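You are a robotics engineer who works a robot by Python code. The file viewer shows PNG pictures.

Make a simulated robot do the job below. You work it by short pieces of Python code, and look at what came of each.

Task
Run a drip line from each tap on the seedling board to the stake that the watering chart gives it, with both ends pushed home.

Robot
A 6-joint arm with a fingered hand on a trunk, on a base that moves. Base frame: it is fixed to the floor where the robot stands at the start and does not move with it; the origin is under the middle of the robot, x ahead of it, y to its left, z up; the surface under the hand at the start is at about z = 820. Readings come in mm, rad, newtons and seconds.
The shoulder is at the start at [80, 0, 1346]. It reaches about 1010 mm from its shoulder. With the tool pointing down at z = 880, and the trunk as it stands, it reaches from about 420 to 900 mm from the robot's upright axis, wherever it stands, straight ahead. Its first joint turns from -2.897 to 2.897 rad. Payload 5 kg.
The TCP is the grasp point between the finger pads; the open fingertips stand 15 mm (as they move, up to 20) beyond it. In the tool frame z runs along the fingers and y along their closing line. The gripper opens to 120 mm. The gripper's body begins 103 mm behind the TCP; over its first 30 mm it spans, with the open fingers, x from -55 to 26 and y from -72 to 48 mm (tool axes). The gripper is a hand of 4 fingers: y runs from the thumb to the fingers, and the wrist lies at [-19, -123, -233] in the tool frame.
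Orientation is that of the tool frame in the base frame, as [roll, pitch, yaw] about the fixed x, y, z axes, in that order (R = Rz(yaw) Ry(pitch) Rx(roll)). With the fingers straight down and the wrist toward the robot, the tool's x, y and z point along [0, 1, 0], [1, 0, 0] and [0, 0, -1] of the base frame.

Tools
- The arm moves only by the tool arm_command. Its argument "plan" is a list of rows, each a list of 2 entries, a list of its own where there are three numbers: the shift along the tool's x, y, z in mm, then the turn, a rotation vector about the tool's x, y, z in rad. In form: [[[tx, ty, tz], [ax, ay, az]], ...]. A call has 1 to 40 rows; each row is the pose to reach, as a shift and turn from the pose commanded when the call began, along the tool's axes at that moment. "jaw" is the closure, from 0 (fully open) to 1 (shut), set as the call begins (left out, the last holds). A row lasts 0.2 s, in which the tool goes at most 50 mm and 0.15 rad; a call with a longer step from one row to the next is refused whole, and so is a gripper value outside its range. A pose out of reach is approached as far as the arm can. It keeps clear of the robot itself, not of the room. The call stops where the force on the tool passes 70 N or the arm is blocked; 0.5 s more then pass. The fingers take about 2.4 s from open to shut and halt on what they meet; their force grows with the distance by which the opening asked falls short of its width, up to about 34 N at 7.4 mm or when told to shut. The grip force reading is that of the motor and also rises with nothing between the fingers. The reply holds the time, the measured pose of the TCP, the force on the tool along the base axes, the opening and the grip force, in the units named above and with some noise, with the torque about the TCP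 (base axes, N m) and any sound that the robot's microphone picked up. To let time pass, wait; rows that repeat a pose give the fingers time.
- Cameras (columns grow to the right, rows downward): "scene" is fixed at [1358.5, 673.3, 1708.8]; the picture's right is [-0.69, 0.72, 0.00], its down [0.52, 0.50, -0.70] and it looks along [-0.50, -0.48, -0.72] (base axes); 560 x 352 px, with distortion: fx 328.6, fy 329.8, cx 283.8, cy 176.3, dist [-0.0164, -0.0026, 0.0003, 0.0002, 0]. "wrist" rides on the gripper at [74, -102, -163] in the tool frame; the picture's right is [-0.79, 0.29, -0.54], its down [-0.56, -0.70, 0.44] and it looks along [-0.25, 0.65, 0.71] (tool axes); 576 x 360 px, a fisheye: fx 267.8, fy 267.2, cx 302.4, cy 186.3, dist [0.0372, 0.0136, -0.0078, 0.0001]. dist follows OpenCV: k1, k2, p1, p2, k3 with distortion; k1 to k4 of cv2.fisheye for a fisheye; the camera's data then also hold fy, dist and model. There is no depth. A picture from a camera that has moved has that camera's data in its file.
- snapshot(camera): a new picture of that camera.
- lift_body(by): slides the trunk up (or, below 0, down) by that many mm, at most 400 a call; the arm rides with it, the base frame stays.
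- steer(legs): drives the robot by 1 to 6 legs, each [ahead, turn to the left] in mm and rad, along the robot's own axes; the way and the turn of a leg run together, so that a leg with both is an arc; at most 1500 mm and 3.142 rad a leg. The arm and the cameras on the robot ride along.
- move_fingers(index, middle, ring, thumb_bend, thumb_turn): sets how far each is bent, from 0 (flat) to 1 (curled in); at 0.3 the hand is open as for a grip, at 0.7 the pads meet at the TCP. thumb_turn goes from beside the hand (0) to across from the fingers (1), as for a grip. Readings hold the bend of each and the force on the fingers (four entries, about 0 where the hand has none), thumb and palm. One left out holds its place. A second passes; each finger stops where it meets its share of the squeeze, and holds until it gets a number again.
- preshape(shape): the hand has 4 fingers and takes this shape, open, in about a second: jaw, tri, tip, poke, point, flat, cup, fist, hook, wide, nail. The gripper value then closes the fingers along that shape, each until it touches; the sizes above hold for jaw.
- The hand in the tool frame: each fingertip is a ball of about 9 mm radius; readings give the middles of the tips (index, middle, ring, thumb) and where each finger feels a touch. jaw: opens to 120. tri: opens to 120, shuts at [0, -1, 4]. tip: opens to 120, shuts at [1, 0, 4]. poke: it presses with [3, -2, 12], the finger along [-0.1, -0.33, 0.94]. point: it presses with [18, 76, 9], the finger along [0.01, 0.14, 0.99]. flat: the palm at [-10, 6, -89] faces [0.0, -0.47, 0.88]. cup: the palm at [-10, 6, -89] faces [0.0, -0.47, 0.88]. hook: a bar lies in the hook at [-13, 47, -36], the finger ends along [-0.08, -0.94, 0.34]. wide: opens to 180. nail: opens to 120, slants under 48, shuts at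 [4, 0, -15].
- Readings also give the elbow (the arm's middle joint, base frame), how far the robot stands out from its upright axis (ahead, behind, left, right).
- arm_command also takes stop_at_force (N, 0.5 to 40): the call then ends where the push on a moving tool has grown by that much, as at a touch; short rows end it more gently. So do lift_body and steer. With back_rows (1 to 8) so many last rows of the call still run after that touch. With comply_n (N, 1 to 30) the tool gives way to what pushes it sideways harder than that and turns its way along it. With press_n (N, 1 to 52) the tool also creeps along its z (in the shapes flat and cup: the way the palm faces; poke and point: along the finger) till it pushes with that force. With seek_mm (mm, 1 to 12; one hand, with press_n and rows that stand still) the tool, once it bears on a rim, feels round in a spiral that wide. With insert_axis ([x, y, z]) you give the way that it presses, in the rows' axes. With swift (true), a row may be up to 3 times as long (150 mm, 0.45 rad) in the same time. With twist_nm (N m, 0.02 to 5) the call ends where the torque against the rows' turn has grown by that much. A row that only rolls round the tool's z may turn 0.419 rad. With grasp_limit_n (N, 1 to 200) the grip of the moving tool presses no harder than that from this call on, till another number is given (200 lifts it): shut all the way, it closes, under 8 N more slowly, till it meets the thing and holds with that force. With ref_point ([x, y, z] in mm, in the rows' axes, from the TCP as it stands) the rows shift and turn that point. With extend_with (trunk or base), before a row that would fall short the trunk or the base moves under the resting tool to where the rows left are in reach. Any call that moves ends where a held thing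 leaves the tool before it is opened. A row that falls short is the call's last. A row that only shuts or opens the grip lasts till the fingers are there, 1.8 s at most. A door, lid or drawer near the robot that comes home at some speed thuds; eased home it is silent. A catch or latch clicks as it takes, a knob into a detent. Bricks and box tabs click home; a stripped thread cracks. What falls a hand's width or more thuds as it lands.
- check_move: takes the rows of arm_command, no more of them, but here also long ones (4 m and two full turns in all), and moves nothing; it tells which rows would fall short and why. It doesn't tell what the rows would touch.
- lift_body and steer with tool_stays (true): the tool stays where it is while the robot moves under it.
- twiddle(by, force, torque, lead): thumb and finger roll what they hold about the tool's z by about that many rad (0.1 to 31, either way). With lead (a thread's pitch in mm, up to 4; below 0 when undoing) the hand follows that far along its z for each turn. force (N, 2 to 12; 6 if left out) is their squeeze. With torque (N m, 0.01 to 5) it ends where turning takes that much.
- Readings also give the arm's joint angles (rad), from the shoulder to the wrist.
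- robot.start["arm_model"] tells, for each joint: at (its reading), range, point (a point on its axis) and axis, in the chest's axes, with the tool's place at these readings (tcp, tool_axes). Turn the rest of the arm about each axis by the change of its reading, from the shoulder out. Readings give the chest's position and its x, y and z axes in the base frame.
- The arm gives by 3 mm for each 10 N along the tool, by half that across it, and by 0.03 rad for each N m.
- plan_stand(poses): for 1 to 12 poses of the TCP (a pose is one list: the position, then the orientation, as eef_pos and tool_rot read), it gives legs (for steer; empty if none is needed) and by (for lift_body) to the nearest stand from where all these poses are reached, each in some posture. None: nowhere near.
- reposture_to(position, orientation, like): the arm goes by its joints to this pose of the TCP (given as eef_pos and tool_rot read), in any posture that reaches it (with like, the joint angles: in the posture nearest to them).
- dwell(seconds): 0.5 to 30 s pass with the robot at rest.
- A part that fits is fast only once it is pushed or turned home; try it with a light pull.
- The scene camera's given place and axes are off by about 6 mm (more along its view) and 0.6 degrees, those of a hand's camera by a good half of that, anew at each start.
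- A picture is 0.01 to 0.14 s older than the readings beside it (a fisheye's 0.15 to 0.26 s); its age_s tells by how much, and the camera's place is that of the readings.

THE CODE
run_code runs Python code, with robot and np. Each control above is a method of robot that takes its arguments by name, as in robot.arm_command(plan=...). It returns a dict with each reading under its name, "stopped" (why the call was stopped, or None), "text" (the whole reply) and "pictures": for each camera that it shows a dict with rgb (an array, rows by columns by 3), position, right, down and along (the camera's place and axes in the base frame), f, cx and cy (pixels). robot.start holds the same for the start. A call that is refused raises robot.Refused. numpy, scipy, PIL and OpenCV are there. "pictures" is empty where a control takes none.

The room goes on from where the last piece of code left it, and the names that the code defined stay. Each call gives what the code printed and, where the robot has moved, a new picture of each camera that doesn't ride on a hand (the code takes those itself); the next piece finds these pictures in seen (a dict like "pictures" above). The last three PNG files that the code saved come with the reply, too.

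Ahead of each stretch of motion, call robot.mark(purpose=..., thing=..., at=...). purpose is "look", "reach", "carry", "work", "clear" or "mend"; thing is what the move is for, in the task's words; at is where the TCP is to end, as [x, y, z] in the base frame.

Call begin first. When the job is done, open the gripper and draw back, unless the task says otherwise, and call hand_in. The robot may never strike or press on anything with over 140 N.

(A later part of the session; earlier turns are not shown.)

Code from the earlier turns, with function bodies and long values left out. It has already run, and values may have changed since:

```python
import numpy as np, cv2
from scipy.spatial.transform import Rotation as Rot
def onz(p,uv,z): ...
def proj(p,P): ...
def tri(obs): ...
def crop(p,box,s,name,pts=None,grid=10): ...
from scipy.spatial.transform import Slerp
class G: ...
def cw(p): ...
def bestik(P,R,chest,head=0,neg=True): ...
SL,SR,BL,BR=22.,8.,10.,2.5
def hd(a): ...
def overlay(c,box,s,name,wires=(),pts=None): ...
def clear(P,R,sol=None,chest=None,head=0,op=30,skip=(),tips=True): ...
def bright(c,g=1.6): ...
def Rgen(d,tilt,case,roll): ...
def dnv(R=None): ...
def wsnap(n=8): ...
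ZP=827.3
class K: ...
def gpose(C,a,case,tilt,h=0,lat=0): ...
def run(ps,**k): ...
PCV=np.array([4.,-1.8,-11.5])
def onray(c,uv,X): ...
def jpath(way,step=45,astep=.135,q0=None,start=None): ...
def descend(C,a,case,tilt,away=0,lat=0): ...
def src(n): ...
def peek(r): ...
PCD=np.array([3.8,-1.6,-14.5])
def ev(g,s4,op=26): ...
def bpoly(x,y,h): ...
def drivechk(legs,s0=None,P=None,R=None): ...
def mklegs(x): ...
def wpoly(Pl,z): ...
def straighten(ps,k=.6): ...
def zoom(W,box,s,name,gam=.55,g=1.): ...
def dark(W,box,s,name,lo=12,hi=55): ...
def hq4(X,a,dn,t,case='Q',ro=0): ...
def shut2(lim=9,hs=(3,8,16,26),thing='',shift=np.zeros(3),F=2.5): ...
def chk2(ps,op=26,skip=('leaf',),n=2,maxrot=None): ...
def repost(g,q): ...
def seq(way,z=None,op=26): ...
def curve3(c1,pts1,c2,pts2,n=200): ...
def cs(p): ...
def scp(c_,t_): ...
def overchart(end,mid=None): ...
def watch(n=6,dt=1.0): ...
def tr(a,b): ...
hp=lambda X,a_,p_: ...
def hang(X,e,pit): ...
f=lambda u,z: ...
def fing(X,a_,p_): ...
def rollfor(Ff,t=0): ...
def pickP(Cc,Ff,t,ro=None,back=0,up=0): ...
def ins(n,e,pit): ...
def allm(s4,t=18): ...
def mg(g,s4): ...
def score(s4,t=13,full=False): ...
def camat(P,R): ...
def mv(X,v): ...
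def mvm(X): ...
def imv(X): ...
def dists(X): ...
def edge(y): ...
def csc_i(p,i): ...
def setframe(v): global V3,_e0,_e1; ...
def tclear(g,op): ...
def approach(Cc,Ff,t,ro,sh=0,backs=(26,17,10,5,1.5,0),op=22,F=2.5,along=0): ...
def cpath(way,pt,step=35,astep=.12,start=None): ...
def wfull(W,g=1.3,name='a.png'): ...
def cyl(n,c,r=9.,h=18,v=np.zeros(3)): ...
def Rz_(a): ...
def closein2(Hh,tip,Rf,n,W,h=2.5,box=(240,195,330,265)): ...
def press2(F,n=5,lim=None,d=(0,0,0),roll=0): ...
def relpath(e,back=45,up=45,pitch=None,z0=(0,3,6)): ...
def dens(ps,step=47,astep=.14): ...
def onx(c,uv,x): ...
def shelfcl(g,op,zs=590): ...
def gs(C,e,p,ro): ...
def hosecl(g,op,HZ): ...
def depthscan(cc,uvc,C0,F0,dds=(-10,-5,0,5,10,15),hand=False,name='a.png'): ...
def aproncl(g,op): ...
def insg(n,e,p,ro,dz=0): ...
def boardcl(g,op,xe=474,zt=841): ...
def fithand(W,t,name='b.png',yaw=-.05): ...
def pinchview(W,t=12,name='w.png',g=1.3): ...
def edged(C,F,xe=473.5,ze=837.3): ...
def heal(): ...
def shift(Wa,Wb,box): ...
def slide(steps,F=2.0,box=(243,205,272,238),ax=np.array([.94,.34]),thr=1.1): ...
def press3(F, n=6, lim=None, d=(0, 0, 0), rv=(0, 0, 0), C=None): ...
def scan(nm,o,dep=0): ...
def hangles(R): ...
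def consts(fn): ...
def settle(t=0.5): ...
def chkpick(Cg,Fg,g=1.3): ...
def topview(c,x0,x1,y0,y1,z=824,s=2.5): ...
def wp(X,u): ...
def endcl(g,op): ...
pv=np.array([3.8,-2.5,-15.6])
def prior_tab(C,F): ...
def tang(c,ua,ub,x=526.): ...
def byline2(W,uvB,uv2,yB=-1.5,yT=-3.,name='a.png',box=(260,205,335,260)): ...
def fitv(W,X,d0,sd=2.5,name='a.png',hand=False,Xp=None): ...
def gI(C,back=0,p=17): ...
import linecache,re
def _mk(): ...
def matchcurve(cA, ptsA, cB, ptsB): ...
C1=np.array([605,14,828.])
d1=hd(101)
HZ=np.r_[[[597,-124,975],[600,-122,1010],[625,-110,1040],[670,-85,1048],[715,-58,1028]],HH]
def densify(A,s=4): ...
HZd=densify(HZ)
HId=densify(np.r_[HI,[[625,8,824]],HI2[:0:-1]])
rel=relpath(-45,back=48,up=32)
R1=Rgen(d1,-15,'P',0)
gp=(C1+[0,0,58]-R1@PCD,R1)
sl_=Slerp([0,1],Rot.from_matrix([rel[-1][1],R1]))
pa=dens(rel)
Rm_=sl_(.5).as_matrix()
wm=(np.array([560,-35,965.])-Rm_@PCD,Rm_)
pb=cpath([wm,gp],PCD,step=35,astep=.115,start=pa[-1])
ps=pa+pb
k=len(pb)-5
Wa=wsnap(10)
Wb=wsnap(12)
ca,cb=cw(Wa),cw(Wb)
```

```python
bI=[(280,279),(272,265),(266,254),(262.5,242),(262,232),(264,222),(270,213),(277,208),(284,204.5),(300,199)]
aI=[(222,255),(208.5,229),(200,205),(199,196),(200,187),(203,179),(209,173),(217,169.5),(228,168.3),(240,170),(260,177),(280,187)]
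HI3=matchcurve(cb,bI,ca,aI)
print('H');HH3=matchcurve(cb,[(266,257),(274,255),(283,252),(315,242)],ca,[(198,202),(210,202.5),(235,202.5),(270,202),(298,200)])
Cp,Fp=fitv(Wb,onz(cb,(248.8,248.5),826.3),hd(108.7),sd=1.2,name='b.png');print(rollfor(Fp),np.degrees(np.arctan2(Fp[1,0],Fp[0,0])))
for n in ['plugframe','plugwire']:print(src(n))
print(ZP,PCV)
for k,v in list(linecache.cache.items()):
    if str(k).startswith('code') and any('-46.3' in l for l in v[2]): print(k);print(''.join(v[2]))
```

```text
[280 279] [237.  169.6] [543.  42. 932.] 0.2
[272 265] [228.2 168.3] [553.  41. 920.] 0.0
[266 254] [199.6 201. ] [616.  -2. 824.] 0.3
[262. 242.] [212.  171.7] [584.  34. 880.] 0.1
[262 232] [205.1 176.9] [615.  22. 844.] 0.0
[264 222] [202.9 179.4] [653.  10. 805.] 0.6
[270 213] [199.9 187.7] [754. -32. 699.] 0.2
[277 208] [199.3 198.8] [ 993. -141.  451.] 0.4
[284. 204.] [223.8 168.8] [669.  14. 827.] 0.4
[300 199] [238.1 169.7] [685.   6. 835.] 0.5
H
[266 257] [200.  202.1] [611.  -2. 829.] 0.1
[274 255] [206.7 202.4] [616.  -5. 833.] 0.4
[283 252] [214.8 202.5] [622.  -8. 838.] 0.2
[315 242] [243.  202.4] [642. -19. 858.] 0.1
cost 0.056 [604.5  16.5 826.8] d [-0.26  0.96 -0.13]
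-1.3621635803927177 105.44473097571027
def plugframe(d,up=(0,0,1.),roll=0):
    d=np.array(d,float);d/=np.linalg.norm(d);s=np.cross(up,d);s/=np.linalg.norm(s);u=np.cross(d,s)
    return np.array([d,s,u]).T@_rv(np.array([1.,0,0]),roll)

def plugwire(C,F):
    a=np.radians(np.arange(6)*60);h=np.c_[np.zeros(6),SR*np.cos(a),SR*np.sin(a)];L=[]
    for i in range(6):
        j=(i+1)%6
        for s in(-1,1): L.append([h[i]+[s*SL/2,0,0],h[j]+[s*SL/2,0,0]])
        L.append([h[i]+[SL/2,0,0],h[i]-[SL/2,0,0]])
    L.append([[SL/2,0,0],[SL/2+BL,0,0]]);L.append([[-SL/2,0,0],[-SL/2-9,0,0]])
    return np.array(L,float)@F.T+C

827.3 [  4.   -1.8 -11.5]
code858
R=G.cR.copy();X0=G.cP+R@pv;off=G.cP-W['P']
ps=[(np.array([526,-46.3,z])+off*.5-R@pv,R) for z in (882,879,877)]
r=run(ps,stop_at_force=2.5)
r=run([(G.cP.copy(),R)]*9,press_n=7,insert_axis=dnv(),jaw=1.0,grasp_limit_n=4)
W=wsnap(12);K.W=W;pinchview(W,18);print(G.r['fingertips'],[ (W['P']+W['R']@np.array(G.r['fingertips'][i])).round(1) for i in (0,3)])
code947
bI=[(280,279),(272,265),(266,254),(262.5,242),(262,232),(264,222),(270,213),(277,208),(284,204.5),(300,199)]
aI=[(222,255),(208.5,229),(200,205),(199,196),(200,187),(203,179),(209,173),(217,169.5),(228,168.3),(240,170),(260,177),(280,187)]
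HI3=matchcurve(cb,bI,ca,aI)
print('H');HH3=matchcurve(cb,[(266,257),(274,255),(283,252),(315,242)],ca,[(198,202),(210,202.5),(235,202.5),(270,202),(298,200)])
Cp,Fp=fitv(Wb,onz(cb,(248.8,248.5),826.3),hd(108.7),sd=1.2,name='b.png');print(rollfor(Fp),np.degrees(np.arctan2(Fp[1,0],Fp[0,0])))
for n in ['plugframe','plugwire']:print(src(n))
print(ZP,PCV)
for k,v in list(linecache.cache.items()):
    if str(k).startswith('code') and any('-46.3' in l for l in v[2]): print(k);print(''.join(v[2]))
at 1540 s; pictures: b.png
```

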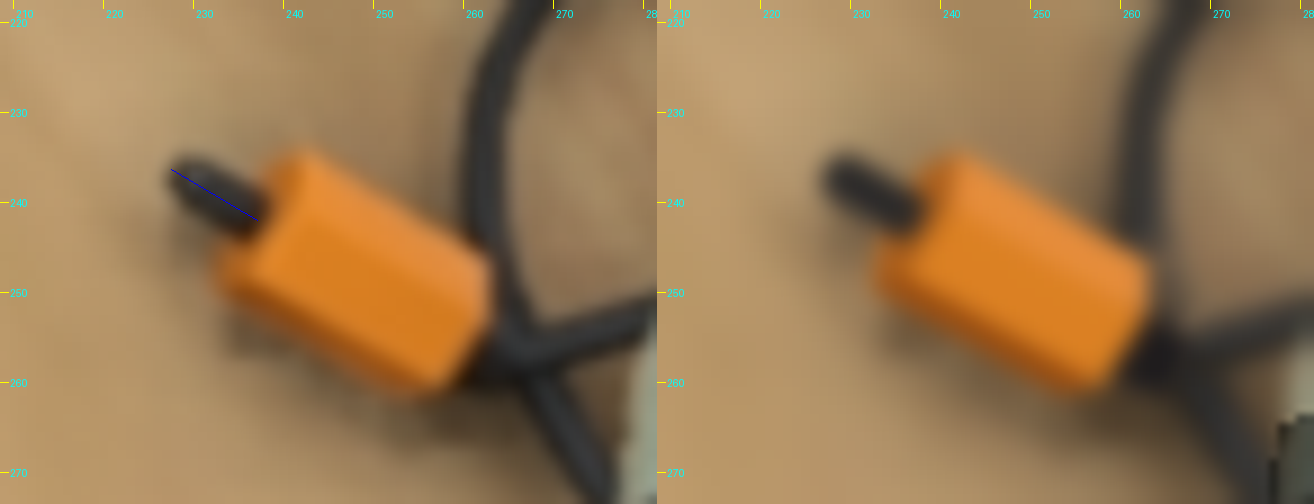

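```python
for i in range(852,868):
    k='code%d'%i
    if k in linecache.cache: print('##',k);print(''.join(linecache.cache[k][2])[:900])
print(SR,SL,BL)
for uv in [(262.5,242),(262,232),(264,222),(270,213),(277,208)]: print(onz(cb,uv,823.2).round(1))
```

```text
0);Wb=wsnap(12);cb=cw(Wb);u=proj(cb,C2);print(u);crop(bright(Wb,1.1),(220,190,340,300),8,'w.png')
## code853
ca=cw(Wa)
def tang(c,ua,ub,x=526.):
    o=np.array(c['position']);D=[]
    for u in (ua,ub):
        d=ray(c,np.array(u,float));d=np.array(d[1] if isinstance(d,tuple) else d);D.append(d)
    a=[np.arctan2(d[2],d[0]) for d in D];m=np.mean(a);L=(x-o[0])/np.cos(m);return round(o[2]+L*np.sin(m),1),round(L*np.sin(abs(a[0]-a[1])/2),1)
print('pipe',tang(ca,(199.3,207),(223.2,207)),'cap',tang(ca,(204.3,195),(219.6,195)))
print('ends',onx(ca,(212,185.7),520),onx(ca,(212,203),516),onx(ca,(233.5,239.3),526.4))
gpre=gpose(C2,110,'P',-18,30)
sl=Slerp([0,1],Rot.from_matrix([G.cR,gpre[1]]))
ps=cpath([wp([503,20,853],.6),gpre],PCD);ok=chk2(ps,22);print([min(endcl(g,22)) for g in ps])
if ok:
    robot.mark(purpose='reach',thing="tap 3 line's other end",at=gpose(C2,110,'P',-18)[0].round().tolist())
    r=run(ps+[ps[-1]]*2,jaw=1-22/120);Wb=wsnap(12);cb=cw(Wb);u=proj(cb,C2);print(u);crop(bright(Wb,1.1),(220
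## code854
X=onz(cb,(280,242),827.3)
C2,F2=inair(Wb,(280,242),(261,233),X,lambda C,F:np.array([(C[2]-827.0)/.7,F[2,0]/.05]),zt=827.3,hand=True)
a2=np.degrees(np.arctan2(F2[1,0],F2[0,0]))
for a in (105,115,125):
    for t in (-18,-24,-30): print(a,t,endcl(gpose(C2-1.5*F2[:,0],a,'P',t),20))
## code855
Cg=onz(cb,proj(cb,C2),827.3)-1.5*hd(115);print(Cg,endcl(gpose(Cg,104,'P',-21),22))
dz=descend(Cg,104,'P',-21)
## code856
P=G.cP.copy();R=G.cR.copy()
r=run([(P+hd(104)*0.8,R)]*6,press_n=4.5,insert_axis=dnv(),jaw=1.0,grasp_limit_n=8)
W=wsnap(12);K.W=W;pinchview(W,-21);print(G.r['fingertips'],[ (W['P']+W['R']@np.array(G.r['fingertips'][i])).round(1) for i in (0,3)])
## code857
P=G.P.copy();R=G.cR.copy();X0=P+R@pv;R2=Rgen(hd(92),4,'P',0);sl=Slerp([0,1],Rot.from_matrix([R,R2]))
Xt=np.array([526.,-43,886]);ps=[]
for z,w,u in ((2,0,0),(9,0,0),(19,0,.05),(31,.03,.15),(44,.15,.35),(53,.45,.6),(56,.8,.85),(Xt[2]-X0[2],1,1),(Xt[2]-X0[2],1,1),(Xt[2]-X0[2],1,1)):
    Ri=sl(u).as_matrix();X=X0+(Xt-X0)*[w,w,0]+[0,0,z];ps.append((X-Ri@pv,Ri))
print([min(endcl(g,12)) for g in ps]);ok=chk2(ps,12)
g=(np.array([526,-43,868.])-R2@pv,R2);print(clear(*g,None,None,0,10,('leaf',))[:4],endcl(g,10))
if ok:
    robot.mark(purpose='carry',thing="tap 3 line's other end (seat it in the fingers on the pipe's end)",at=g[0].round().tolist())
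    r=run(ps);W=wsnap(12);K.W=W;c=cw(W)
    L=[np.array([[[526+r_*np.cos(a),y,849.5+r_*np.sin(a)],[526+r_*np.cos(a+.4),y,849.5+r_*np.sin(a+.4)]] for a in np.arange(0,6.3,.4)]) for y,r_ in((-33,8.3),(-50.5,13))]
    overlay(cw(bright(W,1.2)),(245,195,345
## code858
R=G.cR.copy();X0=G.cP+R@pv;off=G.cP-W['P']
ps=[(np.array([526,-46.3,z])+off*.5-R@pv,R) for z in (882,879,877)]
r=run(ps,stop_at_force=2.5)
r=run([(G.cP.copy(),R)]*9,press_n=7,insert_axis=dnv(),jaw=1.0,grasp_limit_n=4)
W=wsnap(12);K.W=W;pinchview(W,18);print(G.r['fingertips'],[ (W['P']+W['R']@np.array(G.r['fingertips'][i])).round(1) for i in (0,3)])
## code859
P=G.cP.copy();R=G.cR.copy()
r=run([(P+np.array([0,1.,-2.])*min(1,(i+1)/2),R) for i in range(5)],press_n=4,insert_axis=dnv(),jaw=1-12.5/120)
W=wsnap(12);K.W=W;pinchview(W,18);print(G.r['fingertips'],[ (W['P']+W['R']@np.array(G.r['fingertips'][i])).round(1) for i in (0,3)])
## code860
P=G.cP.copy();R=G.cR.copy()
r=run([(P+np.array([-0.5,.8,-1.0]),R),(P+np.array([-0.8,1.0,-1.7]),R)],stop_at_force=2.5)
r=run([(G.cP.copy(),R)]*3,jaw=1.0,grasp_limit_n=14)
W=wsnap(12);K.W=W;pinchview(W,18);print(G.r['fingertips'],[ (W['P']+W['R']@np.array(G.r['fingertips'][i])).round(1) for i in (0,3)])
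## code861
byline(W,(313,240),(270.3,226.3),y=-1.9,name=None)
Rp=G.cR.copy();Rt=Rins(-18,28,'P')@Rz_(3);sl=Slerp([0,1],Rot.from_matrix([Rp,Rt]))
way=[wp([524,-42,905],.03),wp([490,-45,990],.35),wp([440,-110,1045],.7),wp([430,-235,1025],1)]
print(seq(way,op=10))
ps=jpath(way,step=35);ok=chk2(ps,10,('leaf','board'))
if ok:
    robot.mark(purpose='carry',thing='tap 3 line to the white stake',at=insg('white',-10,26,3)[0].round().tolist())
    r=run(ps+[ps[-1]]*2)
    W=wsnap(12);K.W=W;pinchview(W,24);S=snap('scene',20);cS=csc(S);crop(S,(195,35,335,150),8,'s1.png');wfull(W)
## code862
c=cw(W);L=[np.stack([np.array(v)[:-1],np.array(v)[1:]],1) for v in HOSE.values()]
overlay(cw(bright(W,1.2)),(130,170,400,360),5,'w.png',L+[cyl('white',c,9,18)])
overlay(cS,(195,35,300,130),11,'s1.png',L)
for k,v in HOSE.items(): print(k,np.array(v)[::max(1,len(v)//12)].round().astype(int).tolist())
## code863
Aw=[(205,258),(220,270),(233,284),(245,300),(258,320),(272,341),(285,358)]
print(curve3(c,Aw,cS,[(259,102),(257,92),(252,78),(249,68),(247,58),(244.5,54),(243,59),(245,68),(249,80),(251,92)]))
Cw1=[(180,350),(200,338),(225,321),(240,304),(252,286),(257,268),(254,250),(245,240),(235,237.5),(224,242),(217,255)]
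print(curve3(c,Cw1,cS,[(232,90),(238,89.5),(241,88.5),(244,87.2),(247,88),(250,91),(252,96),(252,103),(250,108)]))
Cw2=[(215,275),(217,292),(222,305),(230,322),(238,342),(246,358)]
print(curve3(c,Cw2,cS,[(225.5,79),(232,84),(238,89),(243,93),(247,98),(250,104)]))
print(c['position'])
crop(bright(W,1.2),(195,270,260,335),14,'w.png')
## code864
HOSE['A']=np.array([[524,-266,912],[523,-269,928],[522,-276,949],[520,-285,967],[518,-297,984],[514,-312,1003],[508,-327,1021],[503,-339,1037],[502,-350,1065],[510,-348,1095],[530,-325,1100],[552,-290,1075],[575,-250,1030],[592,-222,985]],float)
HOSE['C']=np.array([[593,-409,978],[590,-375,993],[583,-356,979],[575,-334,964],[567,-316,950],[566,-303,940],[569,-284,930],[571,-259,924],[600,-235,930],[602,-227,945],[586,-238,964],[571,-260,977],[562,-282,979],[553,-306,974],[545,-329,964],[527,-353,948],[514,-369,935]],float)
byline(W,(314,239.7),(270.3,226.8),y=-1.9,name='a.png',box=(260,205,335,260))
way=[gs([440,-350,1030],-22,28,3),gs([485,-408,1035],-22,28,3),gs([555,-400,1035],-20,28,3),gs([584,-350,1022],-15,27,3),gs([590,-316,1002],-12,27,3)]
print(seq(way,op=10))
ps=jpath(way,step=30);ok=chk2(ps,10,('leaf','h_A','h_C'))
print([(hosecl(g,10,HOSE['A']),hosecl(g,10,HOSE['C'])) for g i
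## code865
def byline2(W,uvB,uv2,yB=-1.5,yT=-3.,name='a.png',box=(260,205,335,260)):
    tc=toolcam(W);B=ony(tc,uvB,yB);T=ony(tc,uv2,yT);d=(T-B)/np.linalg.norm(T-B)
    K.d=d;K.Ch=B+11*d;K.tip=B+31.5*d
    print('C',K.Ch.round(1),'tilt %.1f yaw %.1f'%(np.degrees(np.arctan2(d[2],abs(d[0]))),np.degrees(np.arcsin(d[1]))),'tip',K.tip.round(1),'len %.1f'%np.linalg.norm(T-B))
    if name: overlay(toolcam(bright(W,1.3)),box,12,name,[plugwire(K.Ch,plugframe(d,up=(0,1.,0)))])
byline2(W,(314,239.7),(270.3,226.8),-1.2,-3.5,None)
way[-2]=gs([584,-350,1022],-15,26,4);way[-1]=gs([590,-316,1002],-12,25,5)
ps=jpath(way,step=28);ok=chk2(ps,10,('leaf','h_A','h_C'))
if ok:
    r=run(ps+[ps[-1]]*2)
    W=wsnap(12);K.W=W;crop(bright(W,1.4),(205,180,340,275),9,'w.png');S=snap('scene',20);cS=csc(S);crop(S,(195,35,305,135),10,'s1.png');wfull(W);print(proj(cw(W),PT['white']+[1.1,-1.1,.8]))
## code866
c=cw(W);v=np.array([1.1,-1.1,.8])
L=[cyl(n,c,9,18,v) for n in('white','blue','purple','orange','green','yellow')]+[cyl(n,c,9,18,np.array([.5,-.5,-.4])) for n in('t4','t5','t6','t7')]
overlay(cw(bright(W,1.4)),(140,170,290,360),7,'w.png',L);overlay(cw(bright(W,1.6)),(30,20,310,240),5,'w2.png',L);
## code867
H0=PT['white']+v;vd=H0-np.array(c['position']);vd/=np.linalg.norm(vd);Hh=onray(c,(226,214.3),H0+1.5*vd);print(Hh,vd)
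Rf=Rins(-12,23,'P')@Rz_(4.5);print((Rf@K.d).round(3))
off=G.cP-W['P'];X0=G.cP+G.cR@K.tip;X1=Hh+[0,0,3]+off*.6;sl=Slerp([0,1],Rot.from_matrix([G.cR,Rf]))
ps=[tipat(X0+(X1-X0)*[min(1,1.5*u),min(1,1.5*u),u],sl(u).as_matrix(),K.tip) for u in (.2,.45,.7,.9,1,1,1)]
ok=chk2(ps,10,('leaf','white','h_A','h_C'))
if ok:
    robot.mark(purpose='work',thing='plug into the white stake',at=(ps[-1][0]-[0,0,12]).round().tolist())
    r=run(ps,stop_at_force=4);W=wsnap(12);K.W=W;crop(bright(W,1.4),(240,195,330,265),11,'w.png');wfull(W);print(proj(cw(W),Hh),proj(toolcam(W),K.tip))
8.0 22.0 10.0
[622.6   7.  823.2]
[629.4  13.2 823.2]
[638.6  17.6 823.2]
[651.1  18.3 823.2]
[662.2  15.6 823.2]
at 1540 s; pictures: none, as the robot has not moved
```

```python
HId=densify([[563,-106,875],[578,-76,862],[596,-37,843],[608,-12,829],[616,-2,824],[622.6,7,823.2],[629.4,13.2,823.2],[638.6,17.6,823.2],[651,18,824],[669,14,828],[685,6,836],[693,-14,867]],2)
HZd=densify(np.r_[HZ[:-2],[[622,-8,838],[616,-5,833],[611,-2,829]]],3)
Cg=onz(cb,proj(cb,Cp),827.8)-1.8*hd(106);print(Cg)
for t in (-14,-18,-22):
    g=gpose(Cg,106,'P',t,-2);print(t,hosecl(g,21,HZd[:-3]),hosecl(g,21,HId),clear(*g,None,None,0,21,('leaf',))[:3])
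dz=descend(Cg,106,'P',-18)
W=K.W;pinchview(W,-12,'a.png');print([(W['P']+W['R']@np.array(G.r['fingertips'][i])).round(1) for i in (0,3)])
```

```text
[604.41  15.16 827.8 ]
-14 1.8 -1.0 [(16.0, 'table', 'hand'), (25.8, 'board', 'hand'), (33.0, 'chart', 'hand')]
-18 5.1 -0.8 [(15.8, 'table', 'hand'), (26.6, 'board', 'hand'), (27.4, 'chart', 'hand')]
-22 8.5 -0.7 [(15.4, 'table', 'hand'), (21.9, 'chart', 'hand'), (27.4, 'board', 'hand')]
t 1543.5 P [608.7, 8.0, 816.9] F [-0.6, 0.9, 1.9] w 22.7 ff 1.8 0.1 ['touch: [[9.4, 15.4, -5.0], -, -, -]'] stopped in row 9: the force on the tool changed by as much as was aske
touch [array([620.7,  22.3, 818.7]), None, None, None] dz -0.7
[array([626.9,  21.5, 831.1]), array([587.4,   9.1, 832. ])]
at 1544 s; pictures: scene, w.png, a.png
```

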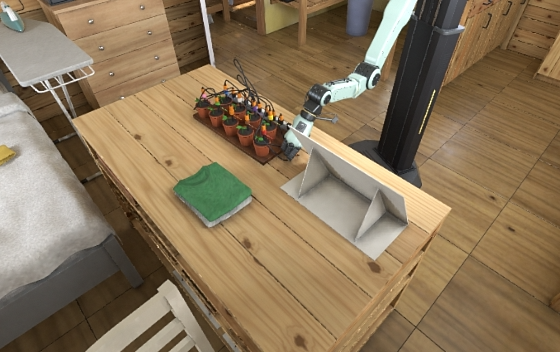

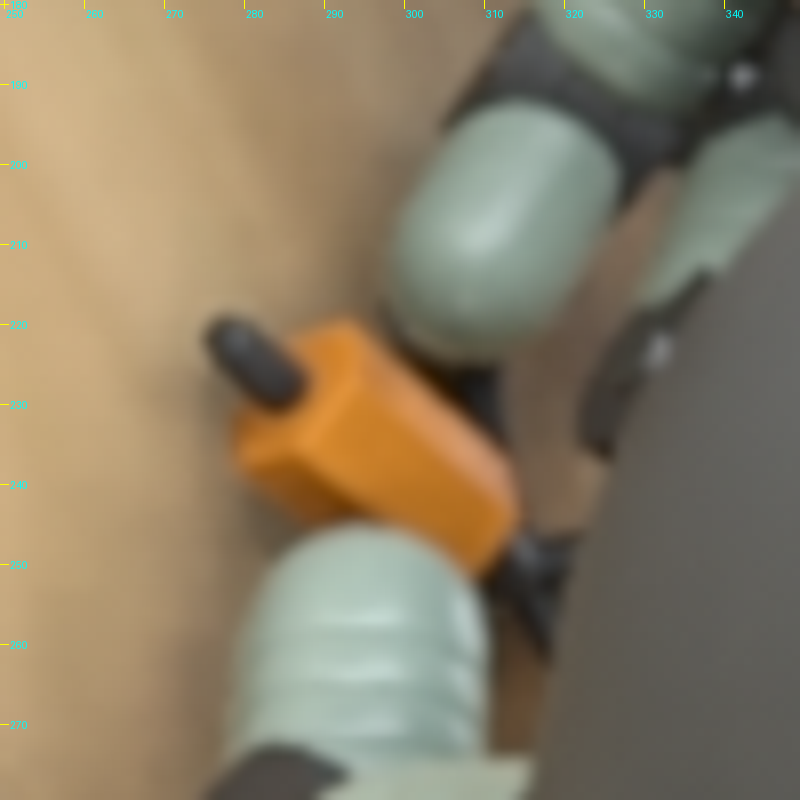

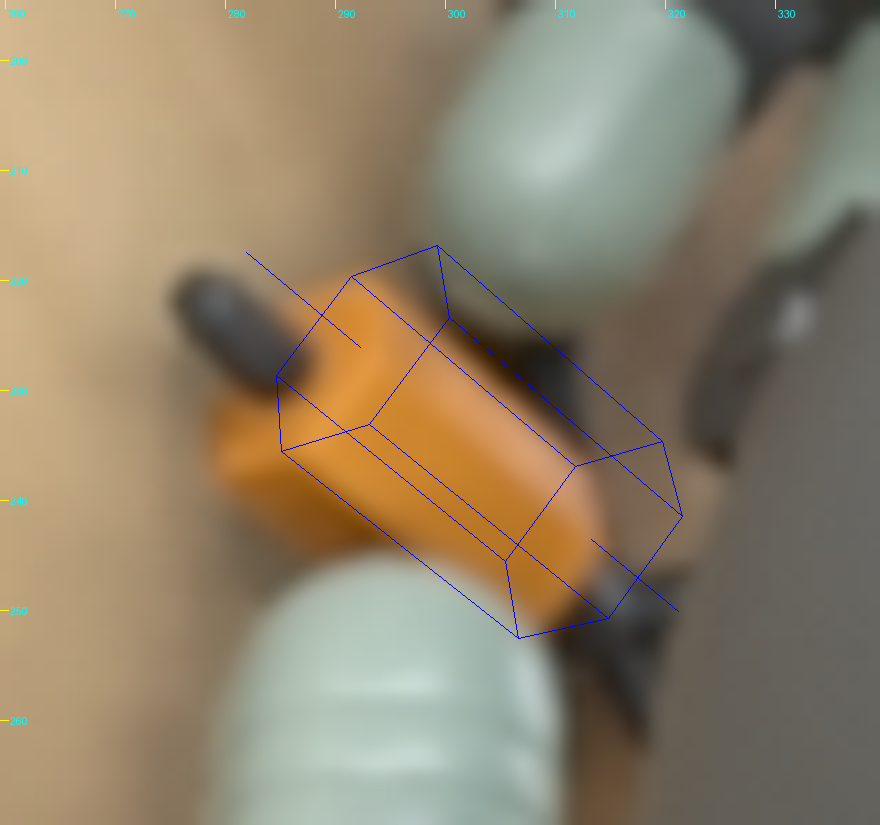

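```python
P=G.cP.copy();R=G.cR.copy()
r=run([(P+hd(106)*0.3,R)]*7,press_n=4.5,insert_axis=dnv(),jaw=1.0,grasp_limit_n=8)
W=wsnap(12);K.W=W;pinchview(W,-18);print(G.r['fingertips'],[ (W['P']+W['R']@np.array(G.r['fingertips'][i])).round(1) for i in (0,3)])
```

```text
t 1546.2 P [609.2, 8.8, 816.8] F [0.1, -0.6, 5.2] w 10.0 ff 6.3 4.8 ['mean force: [-0.46, -0.44, 4.23]', 'touch: [[6.9, 5.8, -11.0], -, -, [4.0, -9.5, -12.7]]'] 
[[5.5, 13.0, -14.5], [-10.7, -4.2, -63.7], [-33.6, -7.3, -73.6], [3.5, -16.7, -17.0]] [array([618.9,  21.9, 828.5]), array([590.7,  12.7, 831.7])]
at 1546 s; pictures: scene, w.png
```

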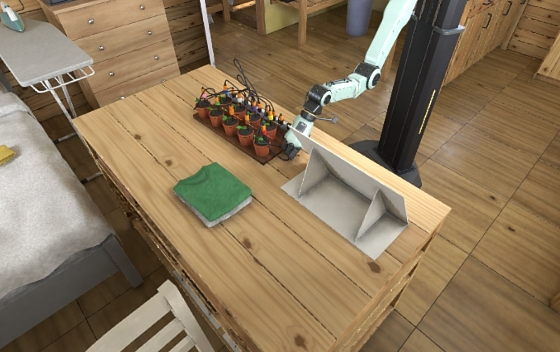

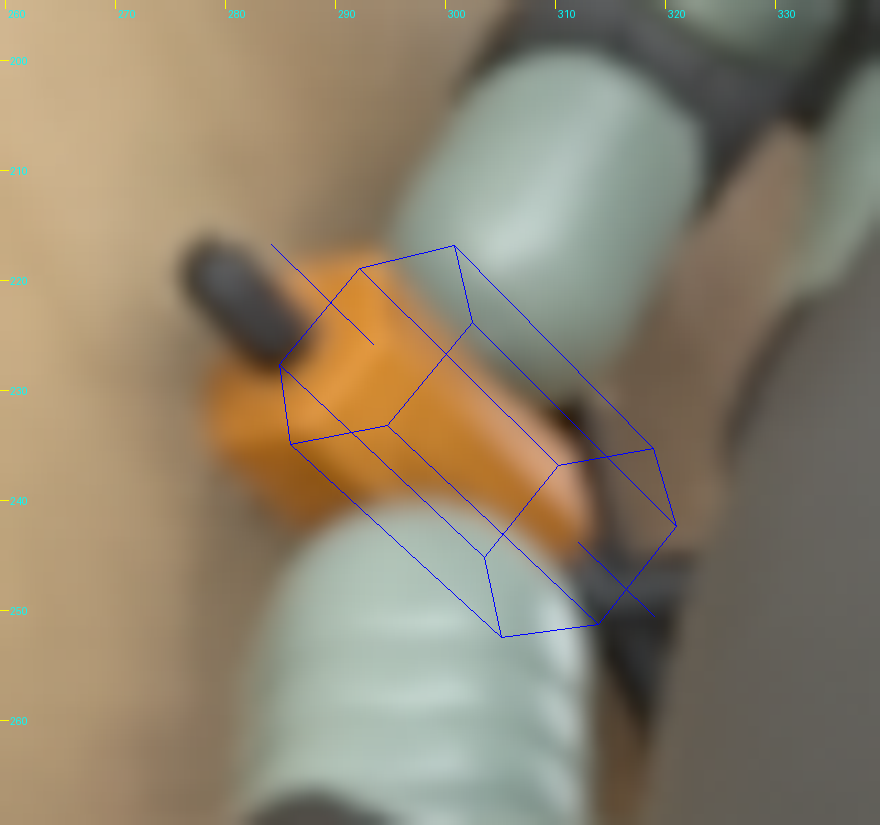

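```python
print(pv)
P=G.P.copy();R=G.cR.copy();X0=P+R@pv;R2=Rgen(hd(92),4,'P',0);sl=Slerp([0,1],Rot.from_matrix([R,R2]))
Xt=np.array([526.,-44,886]);ps=[]
for z,w,u in ((2,0,0),(9,0,0),(19,.02,.04),(31,.08,.12),(43,.2,.25),(52,.38,.42),(58,.58,.6),(61,.78,.8),(61,.93,.94),(Xt[2]-X0[2],1,1),(Xt[2]-X0[2],1,1),(Xt[2]-X0[2],1,1)):
    Ri=sl(u).as_matrix();X=X0+(Xt-X0)*[w,w,0]+[0,0,z];ps.append((X-Ri@pv,Ri))
print([min(endcl(g,12)) for g in ps]);print([hosecl(g,12,HId) for g in ps]);ok=chk2(ps,12,n=3)
g=(np.array([526,-47,868.])-R2@pv,R2);print(clear(*g,None,None,0,10,('leaf',))[:4],endcl(g,10),hosecl(g,12,HId))
if ok:
    robot.mark(purpose='carry',thing="last line's other plug (seat it in the fingers on the pipe's end)",at=g[0].round().tolist())
    r=run(ps);W=wsnap(12);K.W=W;c=cw(W)
    L=[np.array([[[526+r_*np.cos(a),y,849.5+r_*np.sin(a)],[526+r_*np.cos(a+.4),y,849.5+r_*np.sin(a+.4)]] for a in np.arange(0,6.3,.4)]) for y,r_ in((-33,8.3),(-50.5,13))]
    overlay(cw(bright(W,1.2)),(245,195,345,295),9,'w.png',L);wfull(W,1.2,'a.png')
```

```text
[  3.8  -2.5 -15.6]
[28.4, 29.4, 31.9, 35.9, 33.3, 27.6, 25.3, 22.1, 17.9, 13.1, 13.1, 13.1]
[2.0, 6.9, 15.7, 27.1, 35.4, 38.3, 40.2, 40.8, 37.6, 29.2, 29.2, 29.2]
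turn 0.45 net 0.45 way 133 q7 -0.37..-0.18
rows 12 marg 0.53 maxdq 0.06 [(4.5, 'labels', 'hand', 9), (9.4, 'board', 'hand', 9), (17.5, 'pots', 'hand', 9)] ok
[(-8.6, 'board', 'hand'), (-2.0, 'labels', 'hand'), (4.7, 't1', 'hand'), (7.7, 'pots', 'hand')] [1.9, -3.6, 19.8] 11.4
t 1548.8 P [529.1, -46.4, 871.2] F [0.7, 0.5, -0.3] w 6.2 ff 3.4 3.4 ['mean force: [-0.04, 0.52, -0.54]', 'touch: [[1.2, 4.2, -8.8], -, -, [2.1, -8.9, -10.0]]']
at 1549 s; pictures: scene, w.png, a.png
```

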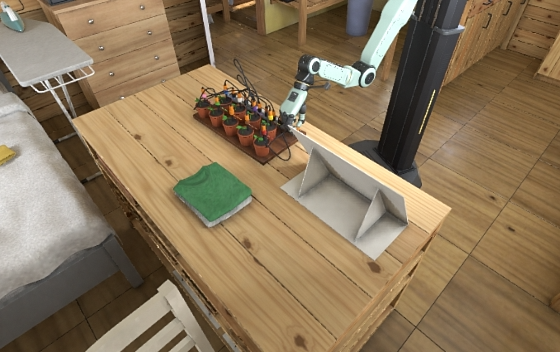

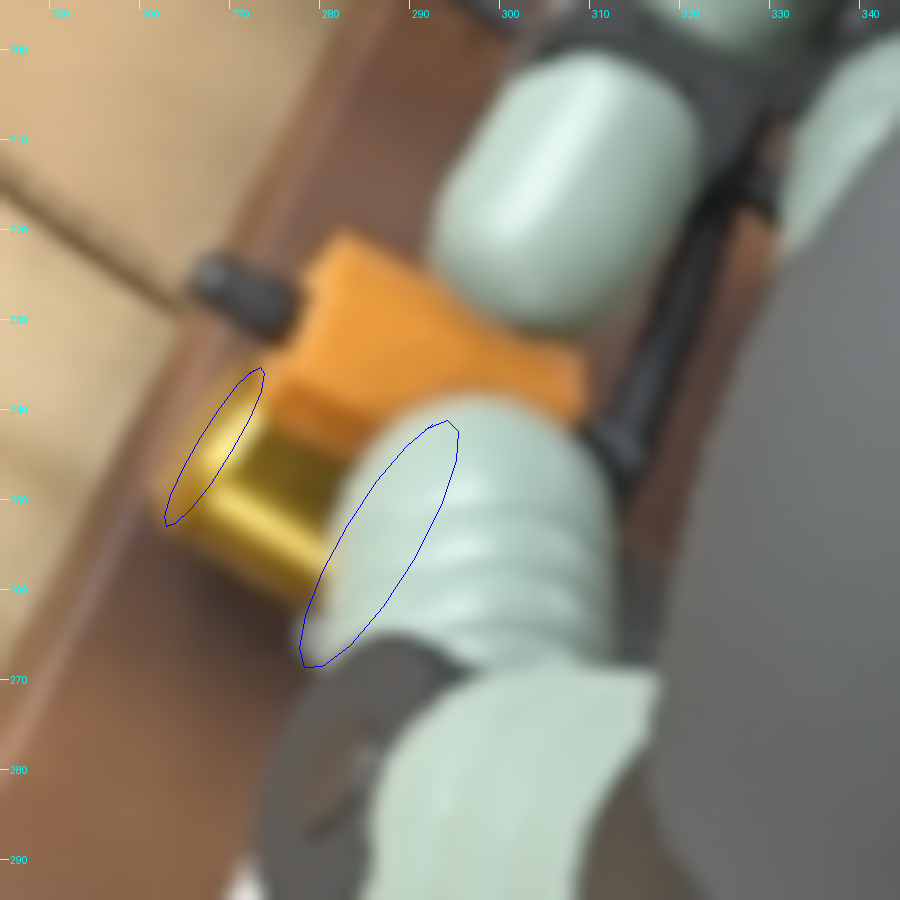

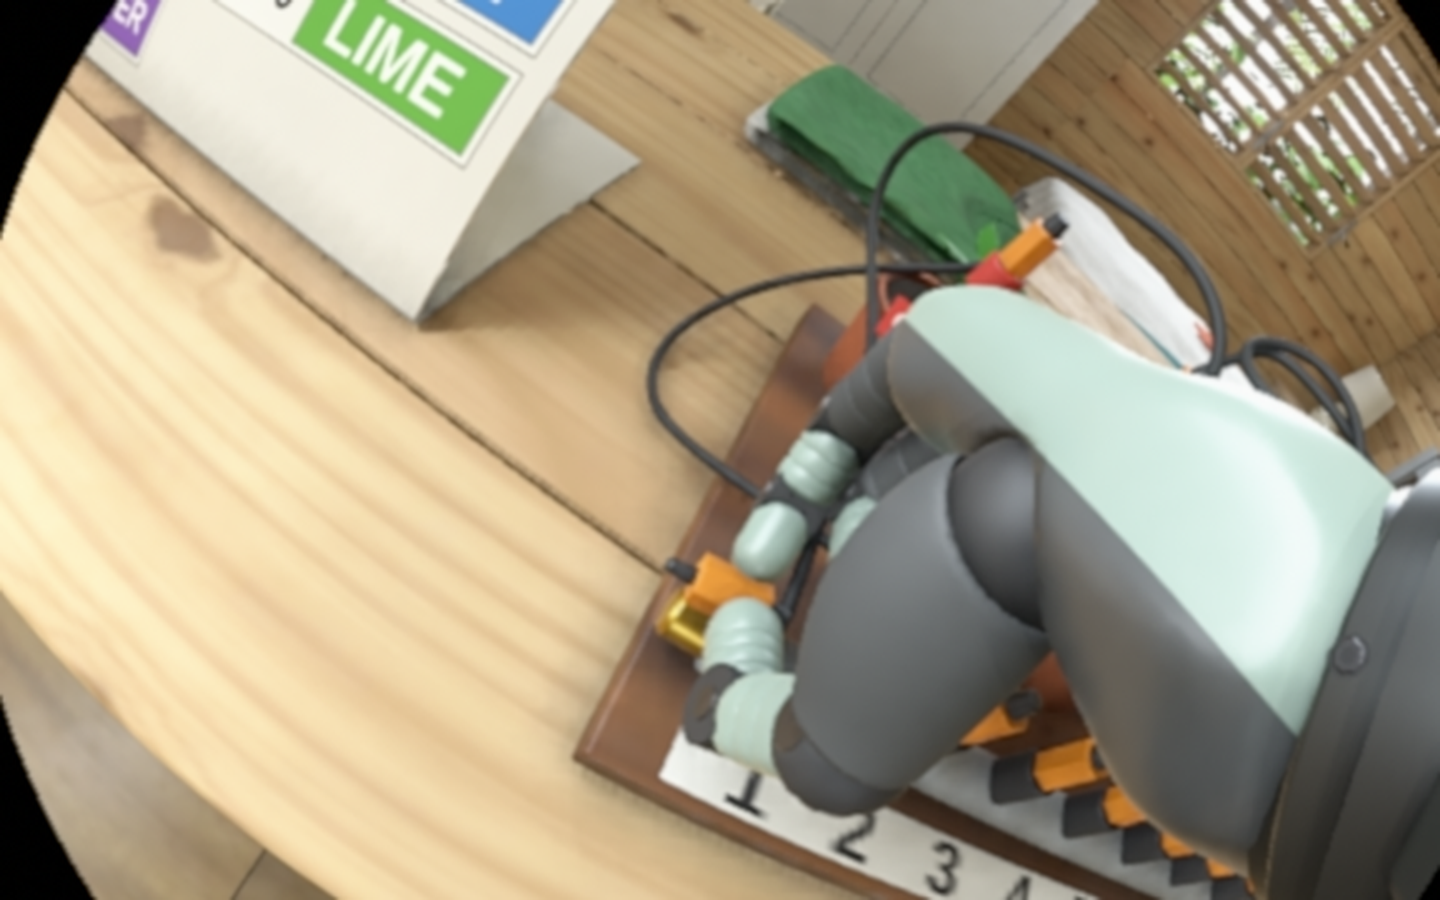

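```python
R=G.cR.copy();X0=G.cP+R@pv;off=G.cP-W['P'];print(off,W['P']+W['R']@np.array([7.5,-2.3,-8]))
ps=[(np.array([526,y_,z])+off*.5-R@pv,R) for y_,z in ((-46.5,884),(-48.3,881.5),(-48.5,879),(-48.5,877))]
r=run(ps,stop_at_force=2.5)
r=run([(G.cP.copy(),R)]*9,press_n=7,insert_axis=dnv(),jaw=1.0,grasp_limit_n=4)
W=wsnap(12);K.W=W;pinchview(W,18);print(G.r['fingertips'],[ (W['P']+W['R']@np.array(G.r['fingertips'][i])).round(1) for i in (0,3)])
```

```text
[ 0.82  0.35 -1.48] [525.26 -40.11 880.15]
t 1549.8 P [529.2, -52.6, 860.9] F [0.3, 0.3, 1.3] w 6.2 ff 3.4 3.5 ['touch: [[1.7, 3.4, -8.8], -, -, [1.7, -8.8, -9.7]]'] 
t 1551.7 P [529.5, -52.3, 859.5] F [-0.5, 0.2, 7.2] w 7.4 ff 7.5 8.9 ['mean force: [-0.35, 0.21, 5.98]', 'touch: [[3.6, 5.0, -9.9], -, -, [3.9, -8.8, -11.7]]'] 
[[5.4, 11.3, -14.1], [-10.5, -3.9, -65.5], [-32.8, -6.1, -73.9], [2.9, -16.3, -16.3]] [array([540.1, -45.7, 873.9]), array([512.7, -49.4, 875.9])]
at 1552 s; pictures: scene, w.png
```

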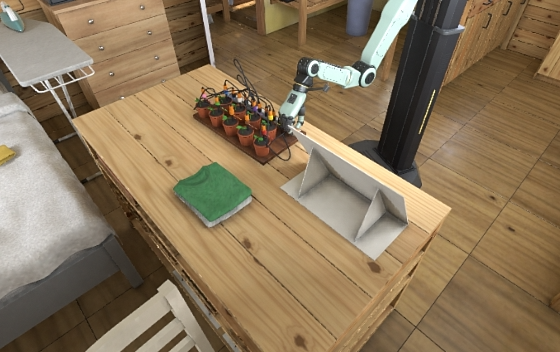

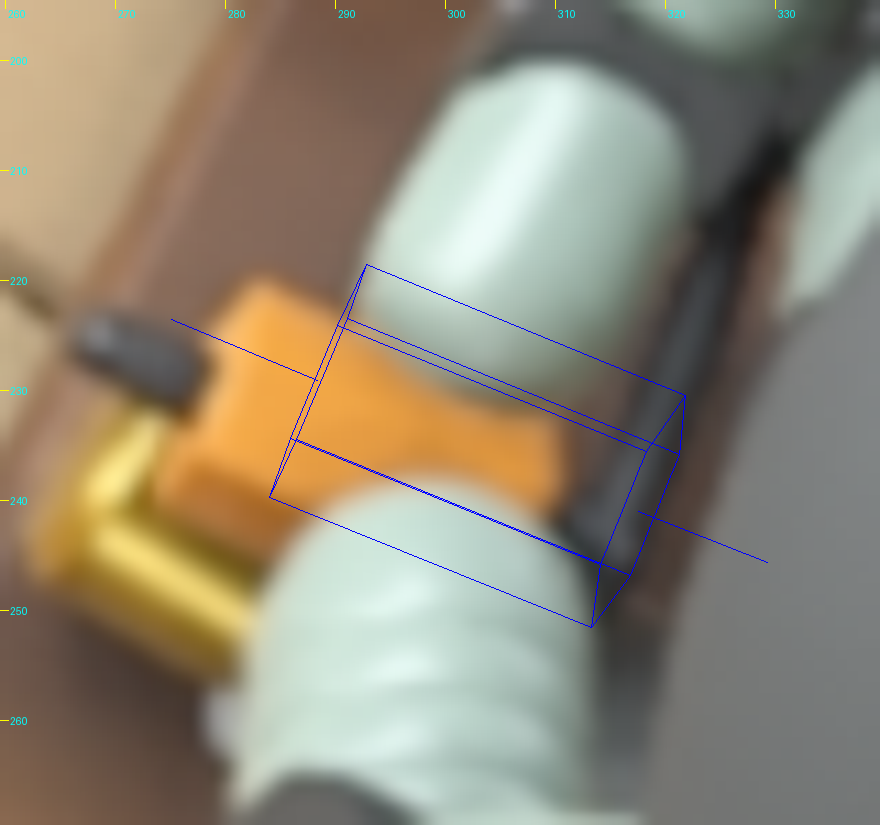

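```python
P=G.cP.copy();R=G.cR.copy()
r=run([(P+np.array([0,1.5,-2.])*min(1,(i+1)/2),R) for i in range(5)],press_n=4,insert_axis=dnv(),jaw=1-12.5/120)
W=wsnap(12);K.W=W;pinchview(W,18);print(G.r['fingertips'],[ (W['P']+W['R']@np.array(G.r['fingertips'][i])).round(1) for i in (0,3)])
```

```text
t 1553.1 P [528.8, -49.7, 855.5] F [-0.1, -0.3, 0.9] w 13.2 ff 0.6 0.6 ['mean force: [-0.09, 0.26, 0.22]', 'touch: [[2.9, 9.3, -12.1], -, -, [-1.2, -8.8, -8.6]]'] 
[[3.9, 15.3, -14.4], [-11.1, -4.8, -55.7], [-33.4, -7.7, -65.3], [3.1, -16.4, -16.5]] [array([544.6, -46.4, 871.1]), array([512.9, -48.6, 873.2])]
at 1553 s; pictures: scene, w.png
```

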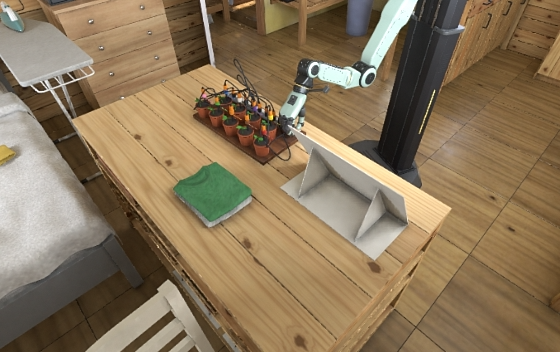

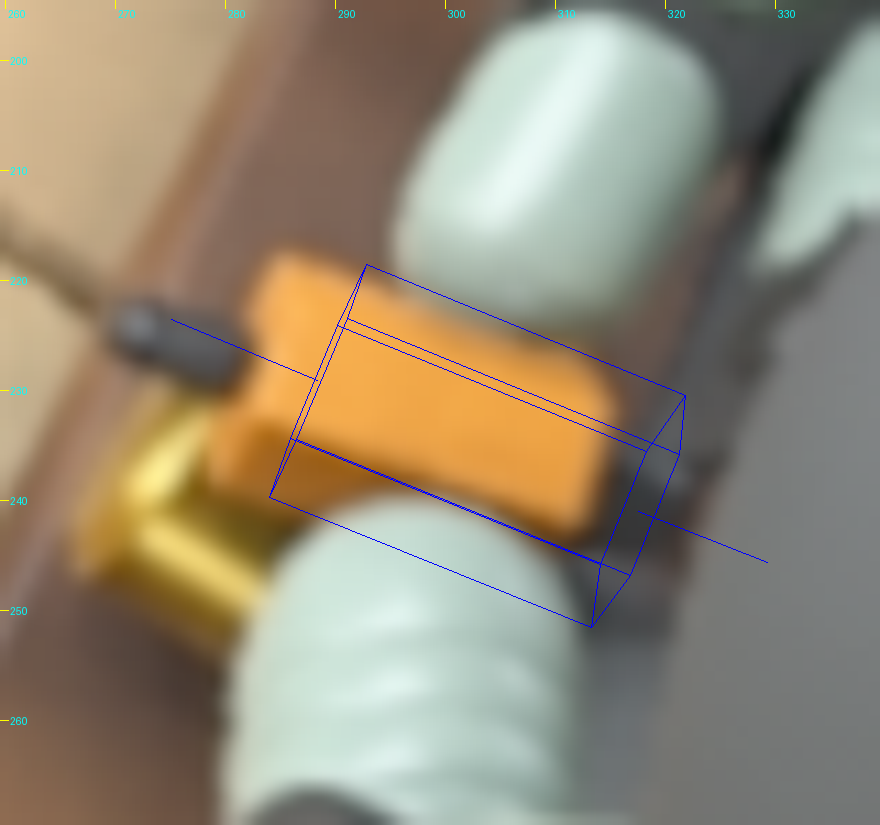

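```python
P=G.cP.copy();R=G.cR.copy()
r=run([(P+np.array([0,1.3,-1.2]),R),(P+np.array([0,2.0,-2.4]),R),(P+np.array([0,2.0,-3.2]),R),(P+np.array([0,2.0,-3.2]),R)],stop_at_force=2.5)
W=wsnap(12);K.W=W;pinchview(W,18,'a.png');print(G.r['fingertips'],[ (W['P']+W['R']@np.array(G.r['fingertips'][i])).round(1) for i in (0,3)])
```

```text
t 1554.2 P [527.6, -48.4, 854.1] F [-0.3, -0.5, 0.0] w 13.2 ff 0.6 1.1 ['touch: [[2.6, 7.8, -13.4], -, -, [0.5, -8.0, -10.8]]'] stopped in row 3: the force on the tool changed by as much as was aske
[[5.1, 16.1, -14.6], [-11.1, -4.8, -55.7], [-33.4, -7.7, -65.3], [2.5, -16.1, -16.2]] [array([543.8, -44.6, 870. ]), array([511.8, -48.5, 871.5])]
at 1554 s; pictures: scene, a.png
```

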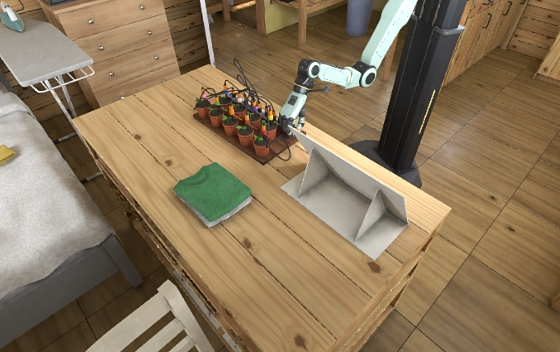

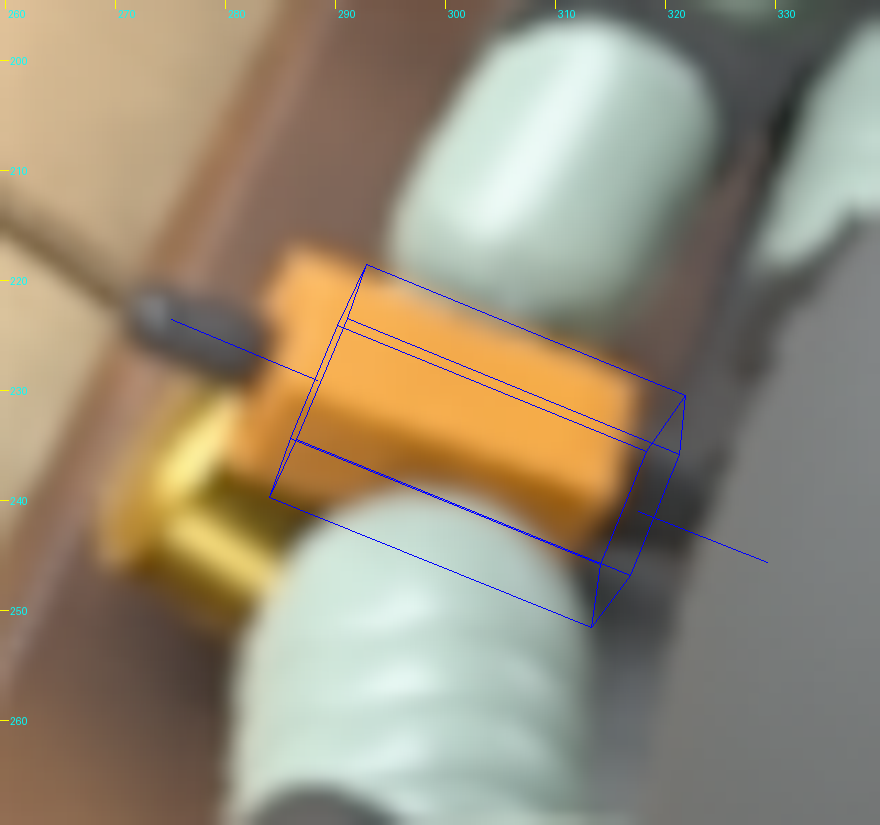

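```python
P=G.cP.copy();R=G.cR.copy()
r=run([(P+np.array([0.4,0.8,-0.9]),R),(P+np.array([0.6,1.2,-1.8]),R),(P+np.array([0.6,1.2,-1.8]),R)],stop_at_force=4)
r=run([(G.cP.copy(),R)]*4,jaw=1.0,grasp_limit_n=14)
W=wsnap(12);K.W=W;pinchview(W,18,'a.png');print(G.r['fingertips'],[ (W['P']+W['R']@np.array(G.r['fingertips'][i])).round(1) for i in (0,3)])
```

```text
t 1555.2 P [528.6, -47.1, 853.3] F [-0.4, 0.2, 1.1] w 13.0 ff 0.2 0.2 [] 
t 1556.5 P [528.6, -46.9, 853.1] F [-0.9, -0.1, 0.6] w 9.0 ff 12.3 12.4 ['mean force: [-0.09, 0.31, 0.29]', 'touch: [[4.3, 8.2, -14.8], -, -, [3.6, -5.8, -15.8]]'] 
[[4.9, 14.4, -14.4], [-10.9, -3.5, -64.6], [-33.2, -7.6, -74.2], [2.6, -12.7, -16.8]] [array([544. , -42.2, 867. ]), array([517. , -45.7, 869.4])]
at 1557 s; pictures: scene, a.png
```

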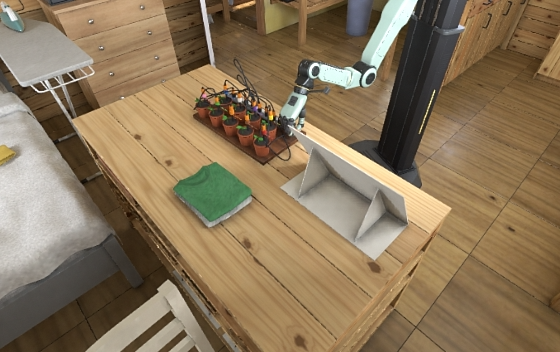

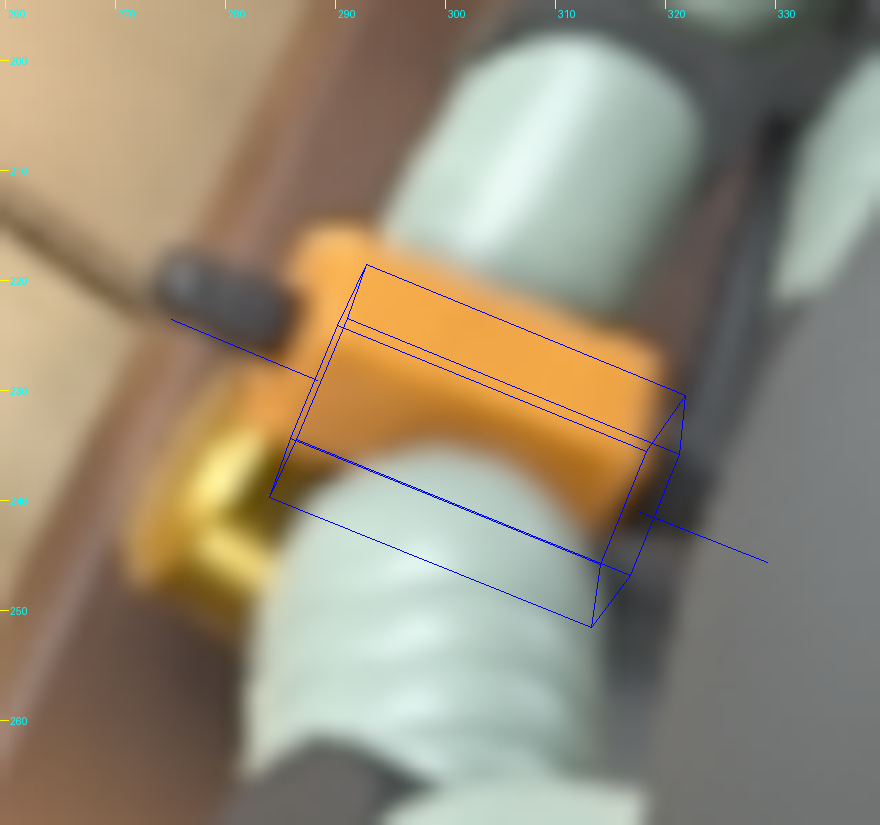

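```python
c=cw(W)
X=W['P']+W['R']@np.array([5.8,1.0,-15.4]);X=onray(c,(301,230.5),X)
Cw,Fw=fitv(W,X,W['R']@np.array([.97,-.1,.2]),sd=1.2,name='b.png',hand=True)
dt_=W['R'].T@Fw[:,0];print('tool',(W['R'].T@(Cw-W['P'])).round(1),dt_.round(3))
ft=np.array(G.r['fingertips']);ln=ft[0]-ft[3];ln/=np.linalg.norm(ln);ray_=W['R'].T@(Cw-c['position']);ray_/=np.linalg.norm(ray_)
lam=-(dt_@ln)/(ray_@ln);d2=dt_+lam*ray_;d2/=np.linalg.norm(d2);print(ln,d2,np.degrees(np.arctan2(d2[2],d2[0])),np.degrees(np.arcsin(d2[1])))
K.Ch=W['R'].T@(Cw-W['P'])
for e in (-20,-33,-45,-60,-75):
    for p in (8,14):
        g=insg('t1',e,p,6);s=bestik(*g,G.chest,G.head)
        print(e,p,seq([g]),None if s is None else clear(*g,s,G.chest,G.head,10,skip=('leaf','t1'))[:3],hosecl(g,10,HId))
```

```text
cost 0.085 [530.6 -40.9 868.4] d [-0.2   0.98 -0.04]
tool [  6.8   1.1 -15.6] [ 0.98 -0.17  0.11]
[0.08 0.99 0.09] [ 0.97 -0.1   0.22] 12.883044695863152 -5.851250335268598
-20 8 [(0.35, -0.7, -2.7, 1)] [(3.8, 't2', 'hand'), (17.8, 'board', 'hand'), (28.5, 'labels', 'hand')] 33.5
-20 14 [(0.37, -0.8, -2.4, 1)] [(3.6, 't2', 'hand'), (18.5, 'board', 'hand'), (28.0, 'labels', 'hand')] 33.2
-33 8 [(0.3, -0.4, -2.4, 9)] [(11.2, 't2', 'hand'), (18.6, 'board', 'hand'), (25.9, 'labels', 'hand')] 34.5
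-33 14 [(0.32, -0.5, -2.1, 8)] [(11.0, 't2', 'hand'), (18.9, 'board', 'hand'), (25.4, 'labels', 'hand')] 34.0
-45 8 [(0.29, -0.2, -1.3, 9)] [(16.6, 't2', 'hand'), (18.9, 'board', 'hand'), (23.6, 'labels', 'hand')] 32.5
-45 14 [(0.31, -0.4, -1.3, 9)] [(16.4, 't2', 'hand'), (19.0, 'board', 'hand'), (23.1, 'labels', 'hand')] 31.9
-60 8 [(0.35, -0.5, -0.3, 9)] [(19.3, 'board', 'hand'), (20.4, 'labels', 'hand'), (21.0, 't2', 'hand')] 30.1
-60 14 [(0.36, -0.6, -0.5, 9)] [(19.4, 'board', 'hand'), (19.8, 'labels', 'hand'), (20.8, 't2', 'hand')] 29.6
-75 8 [(0.45, -0.8, -0.1, 4)] [(4.2, 'table', 'cam'), (15.1, 'labels', 'hand'), (19.6, 'board', 'hand')] 26.4
-75 14 [(0.46, -0.9, -0.2, 9)] [(14.6, 'labels', 'hand'), (17.6, 'table', 'cam'), (19.4, 'board', 'hand')] 26.2
at 1557 s; pictures: b.png
```

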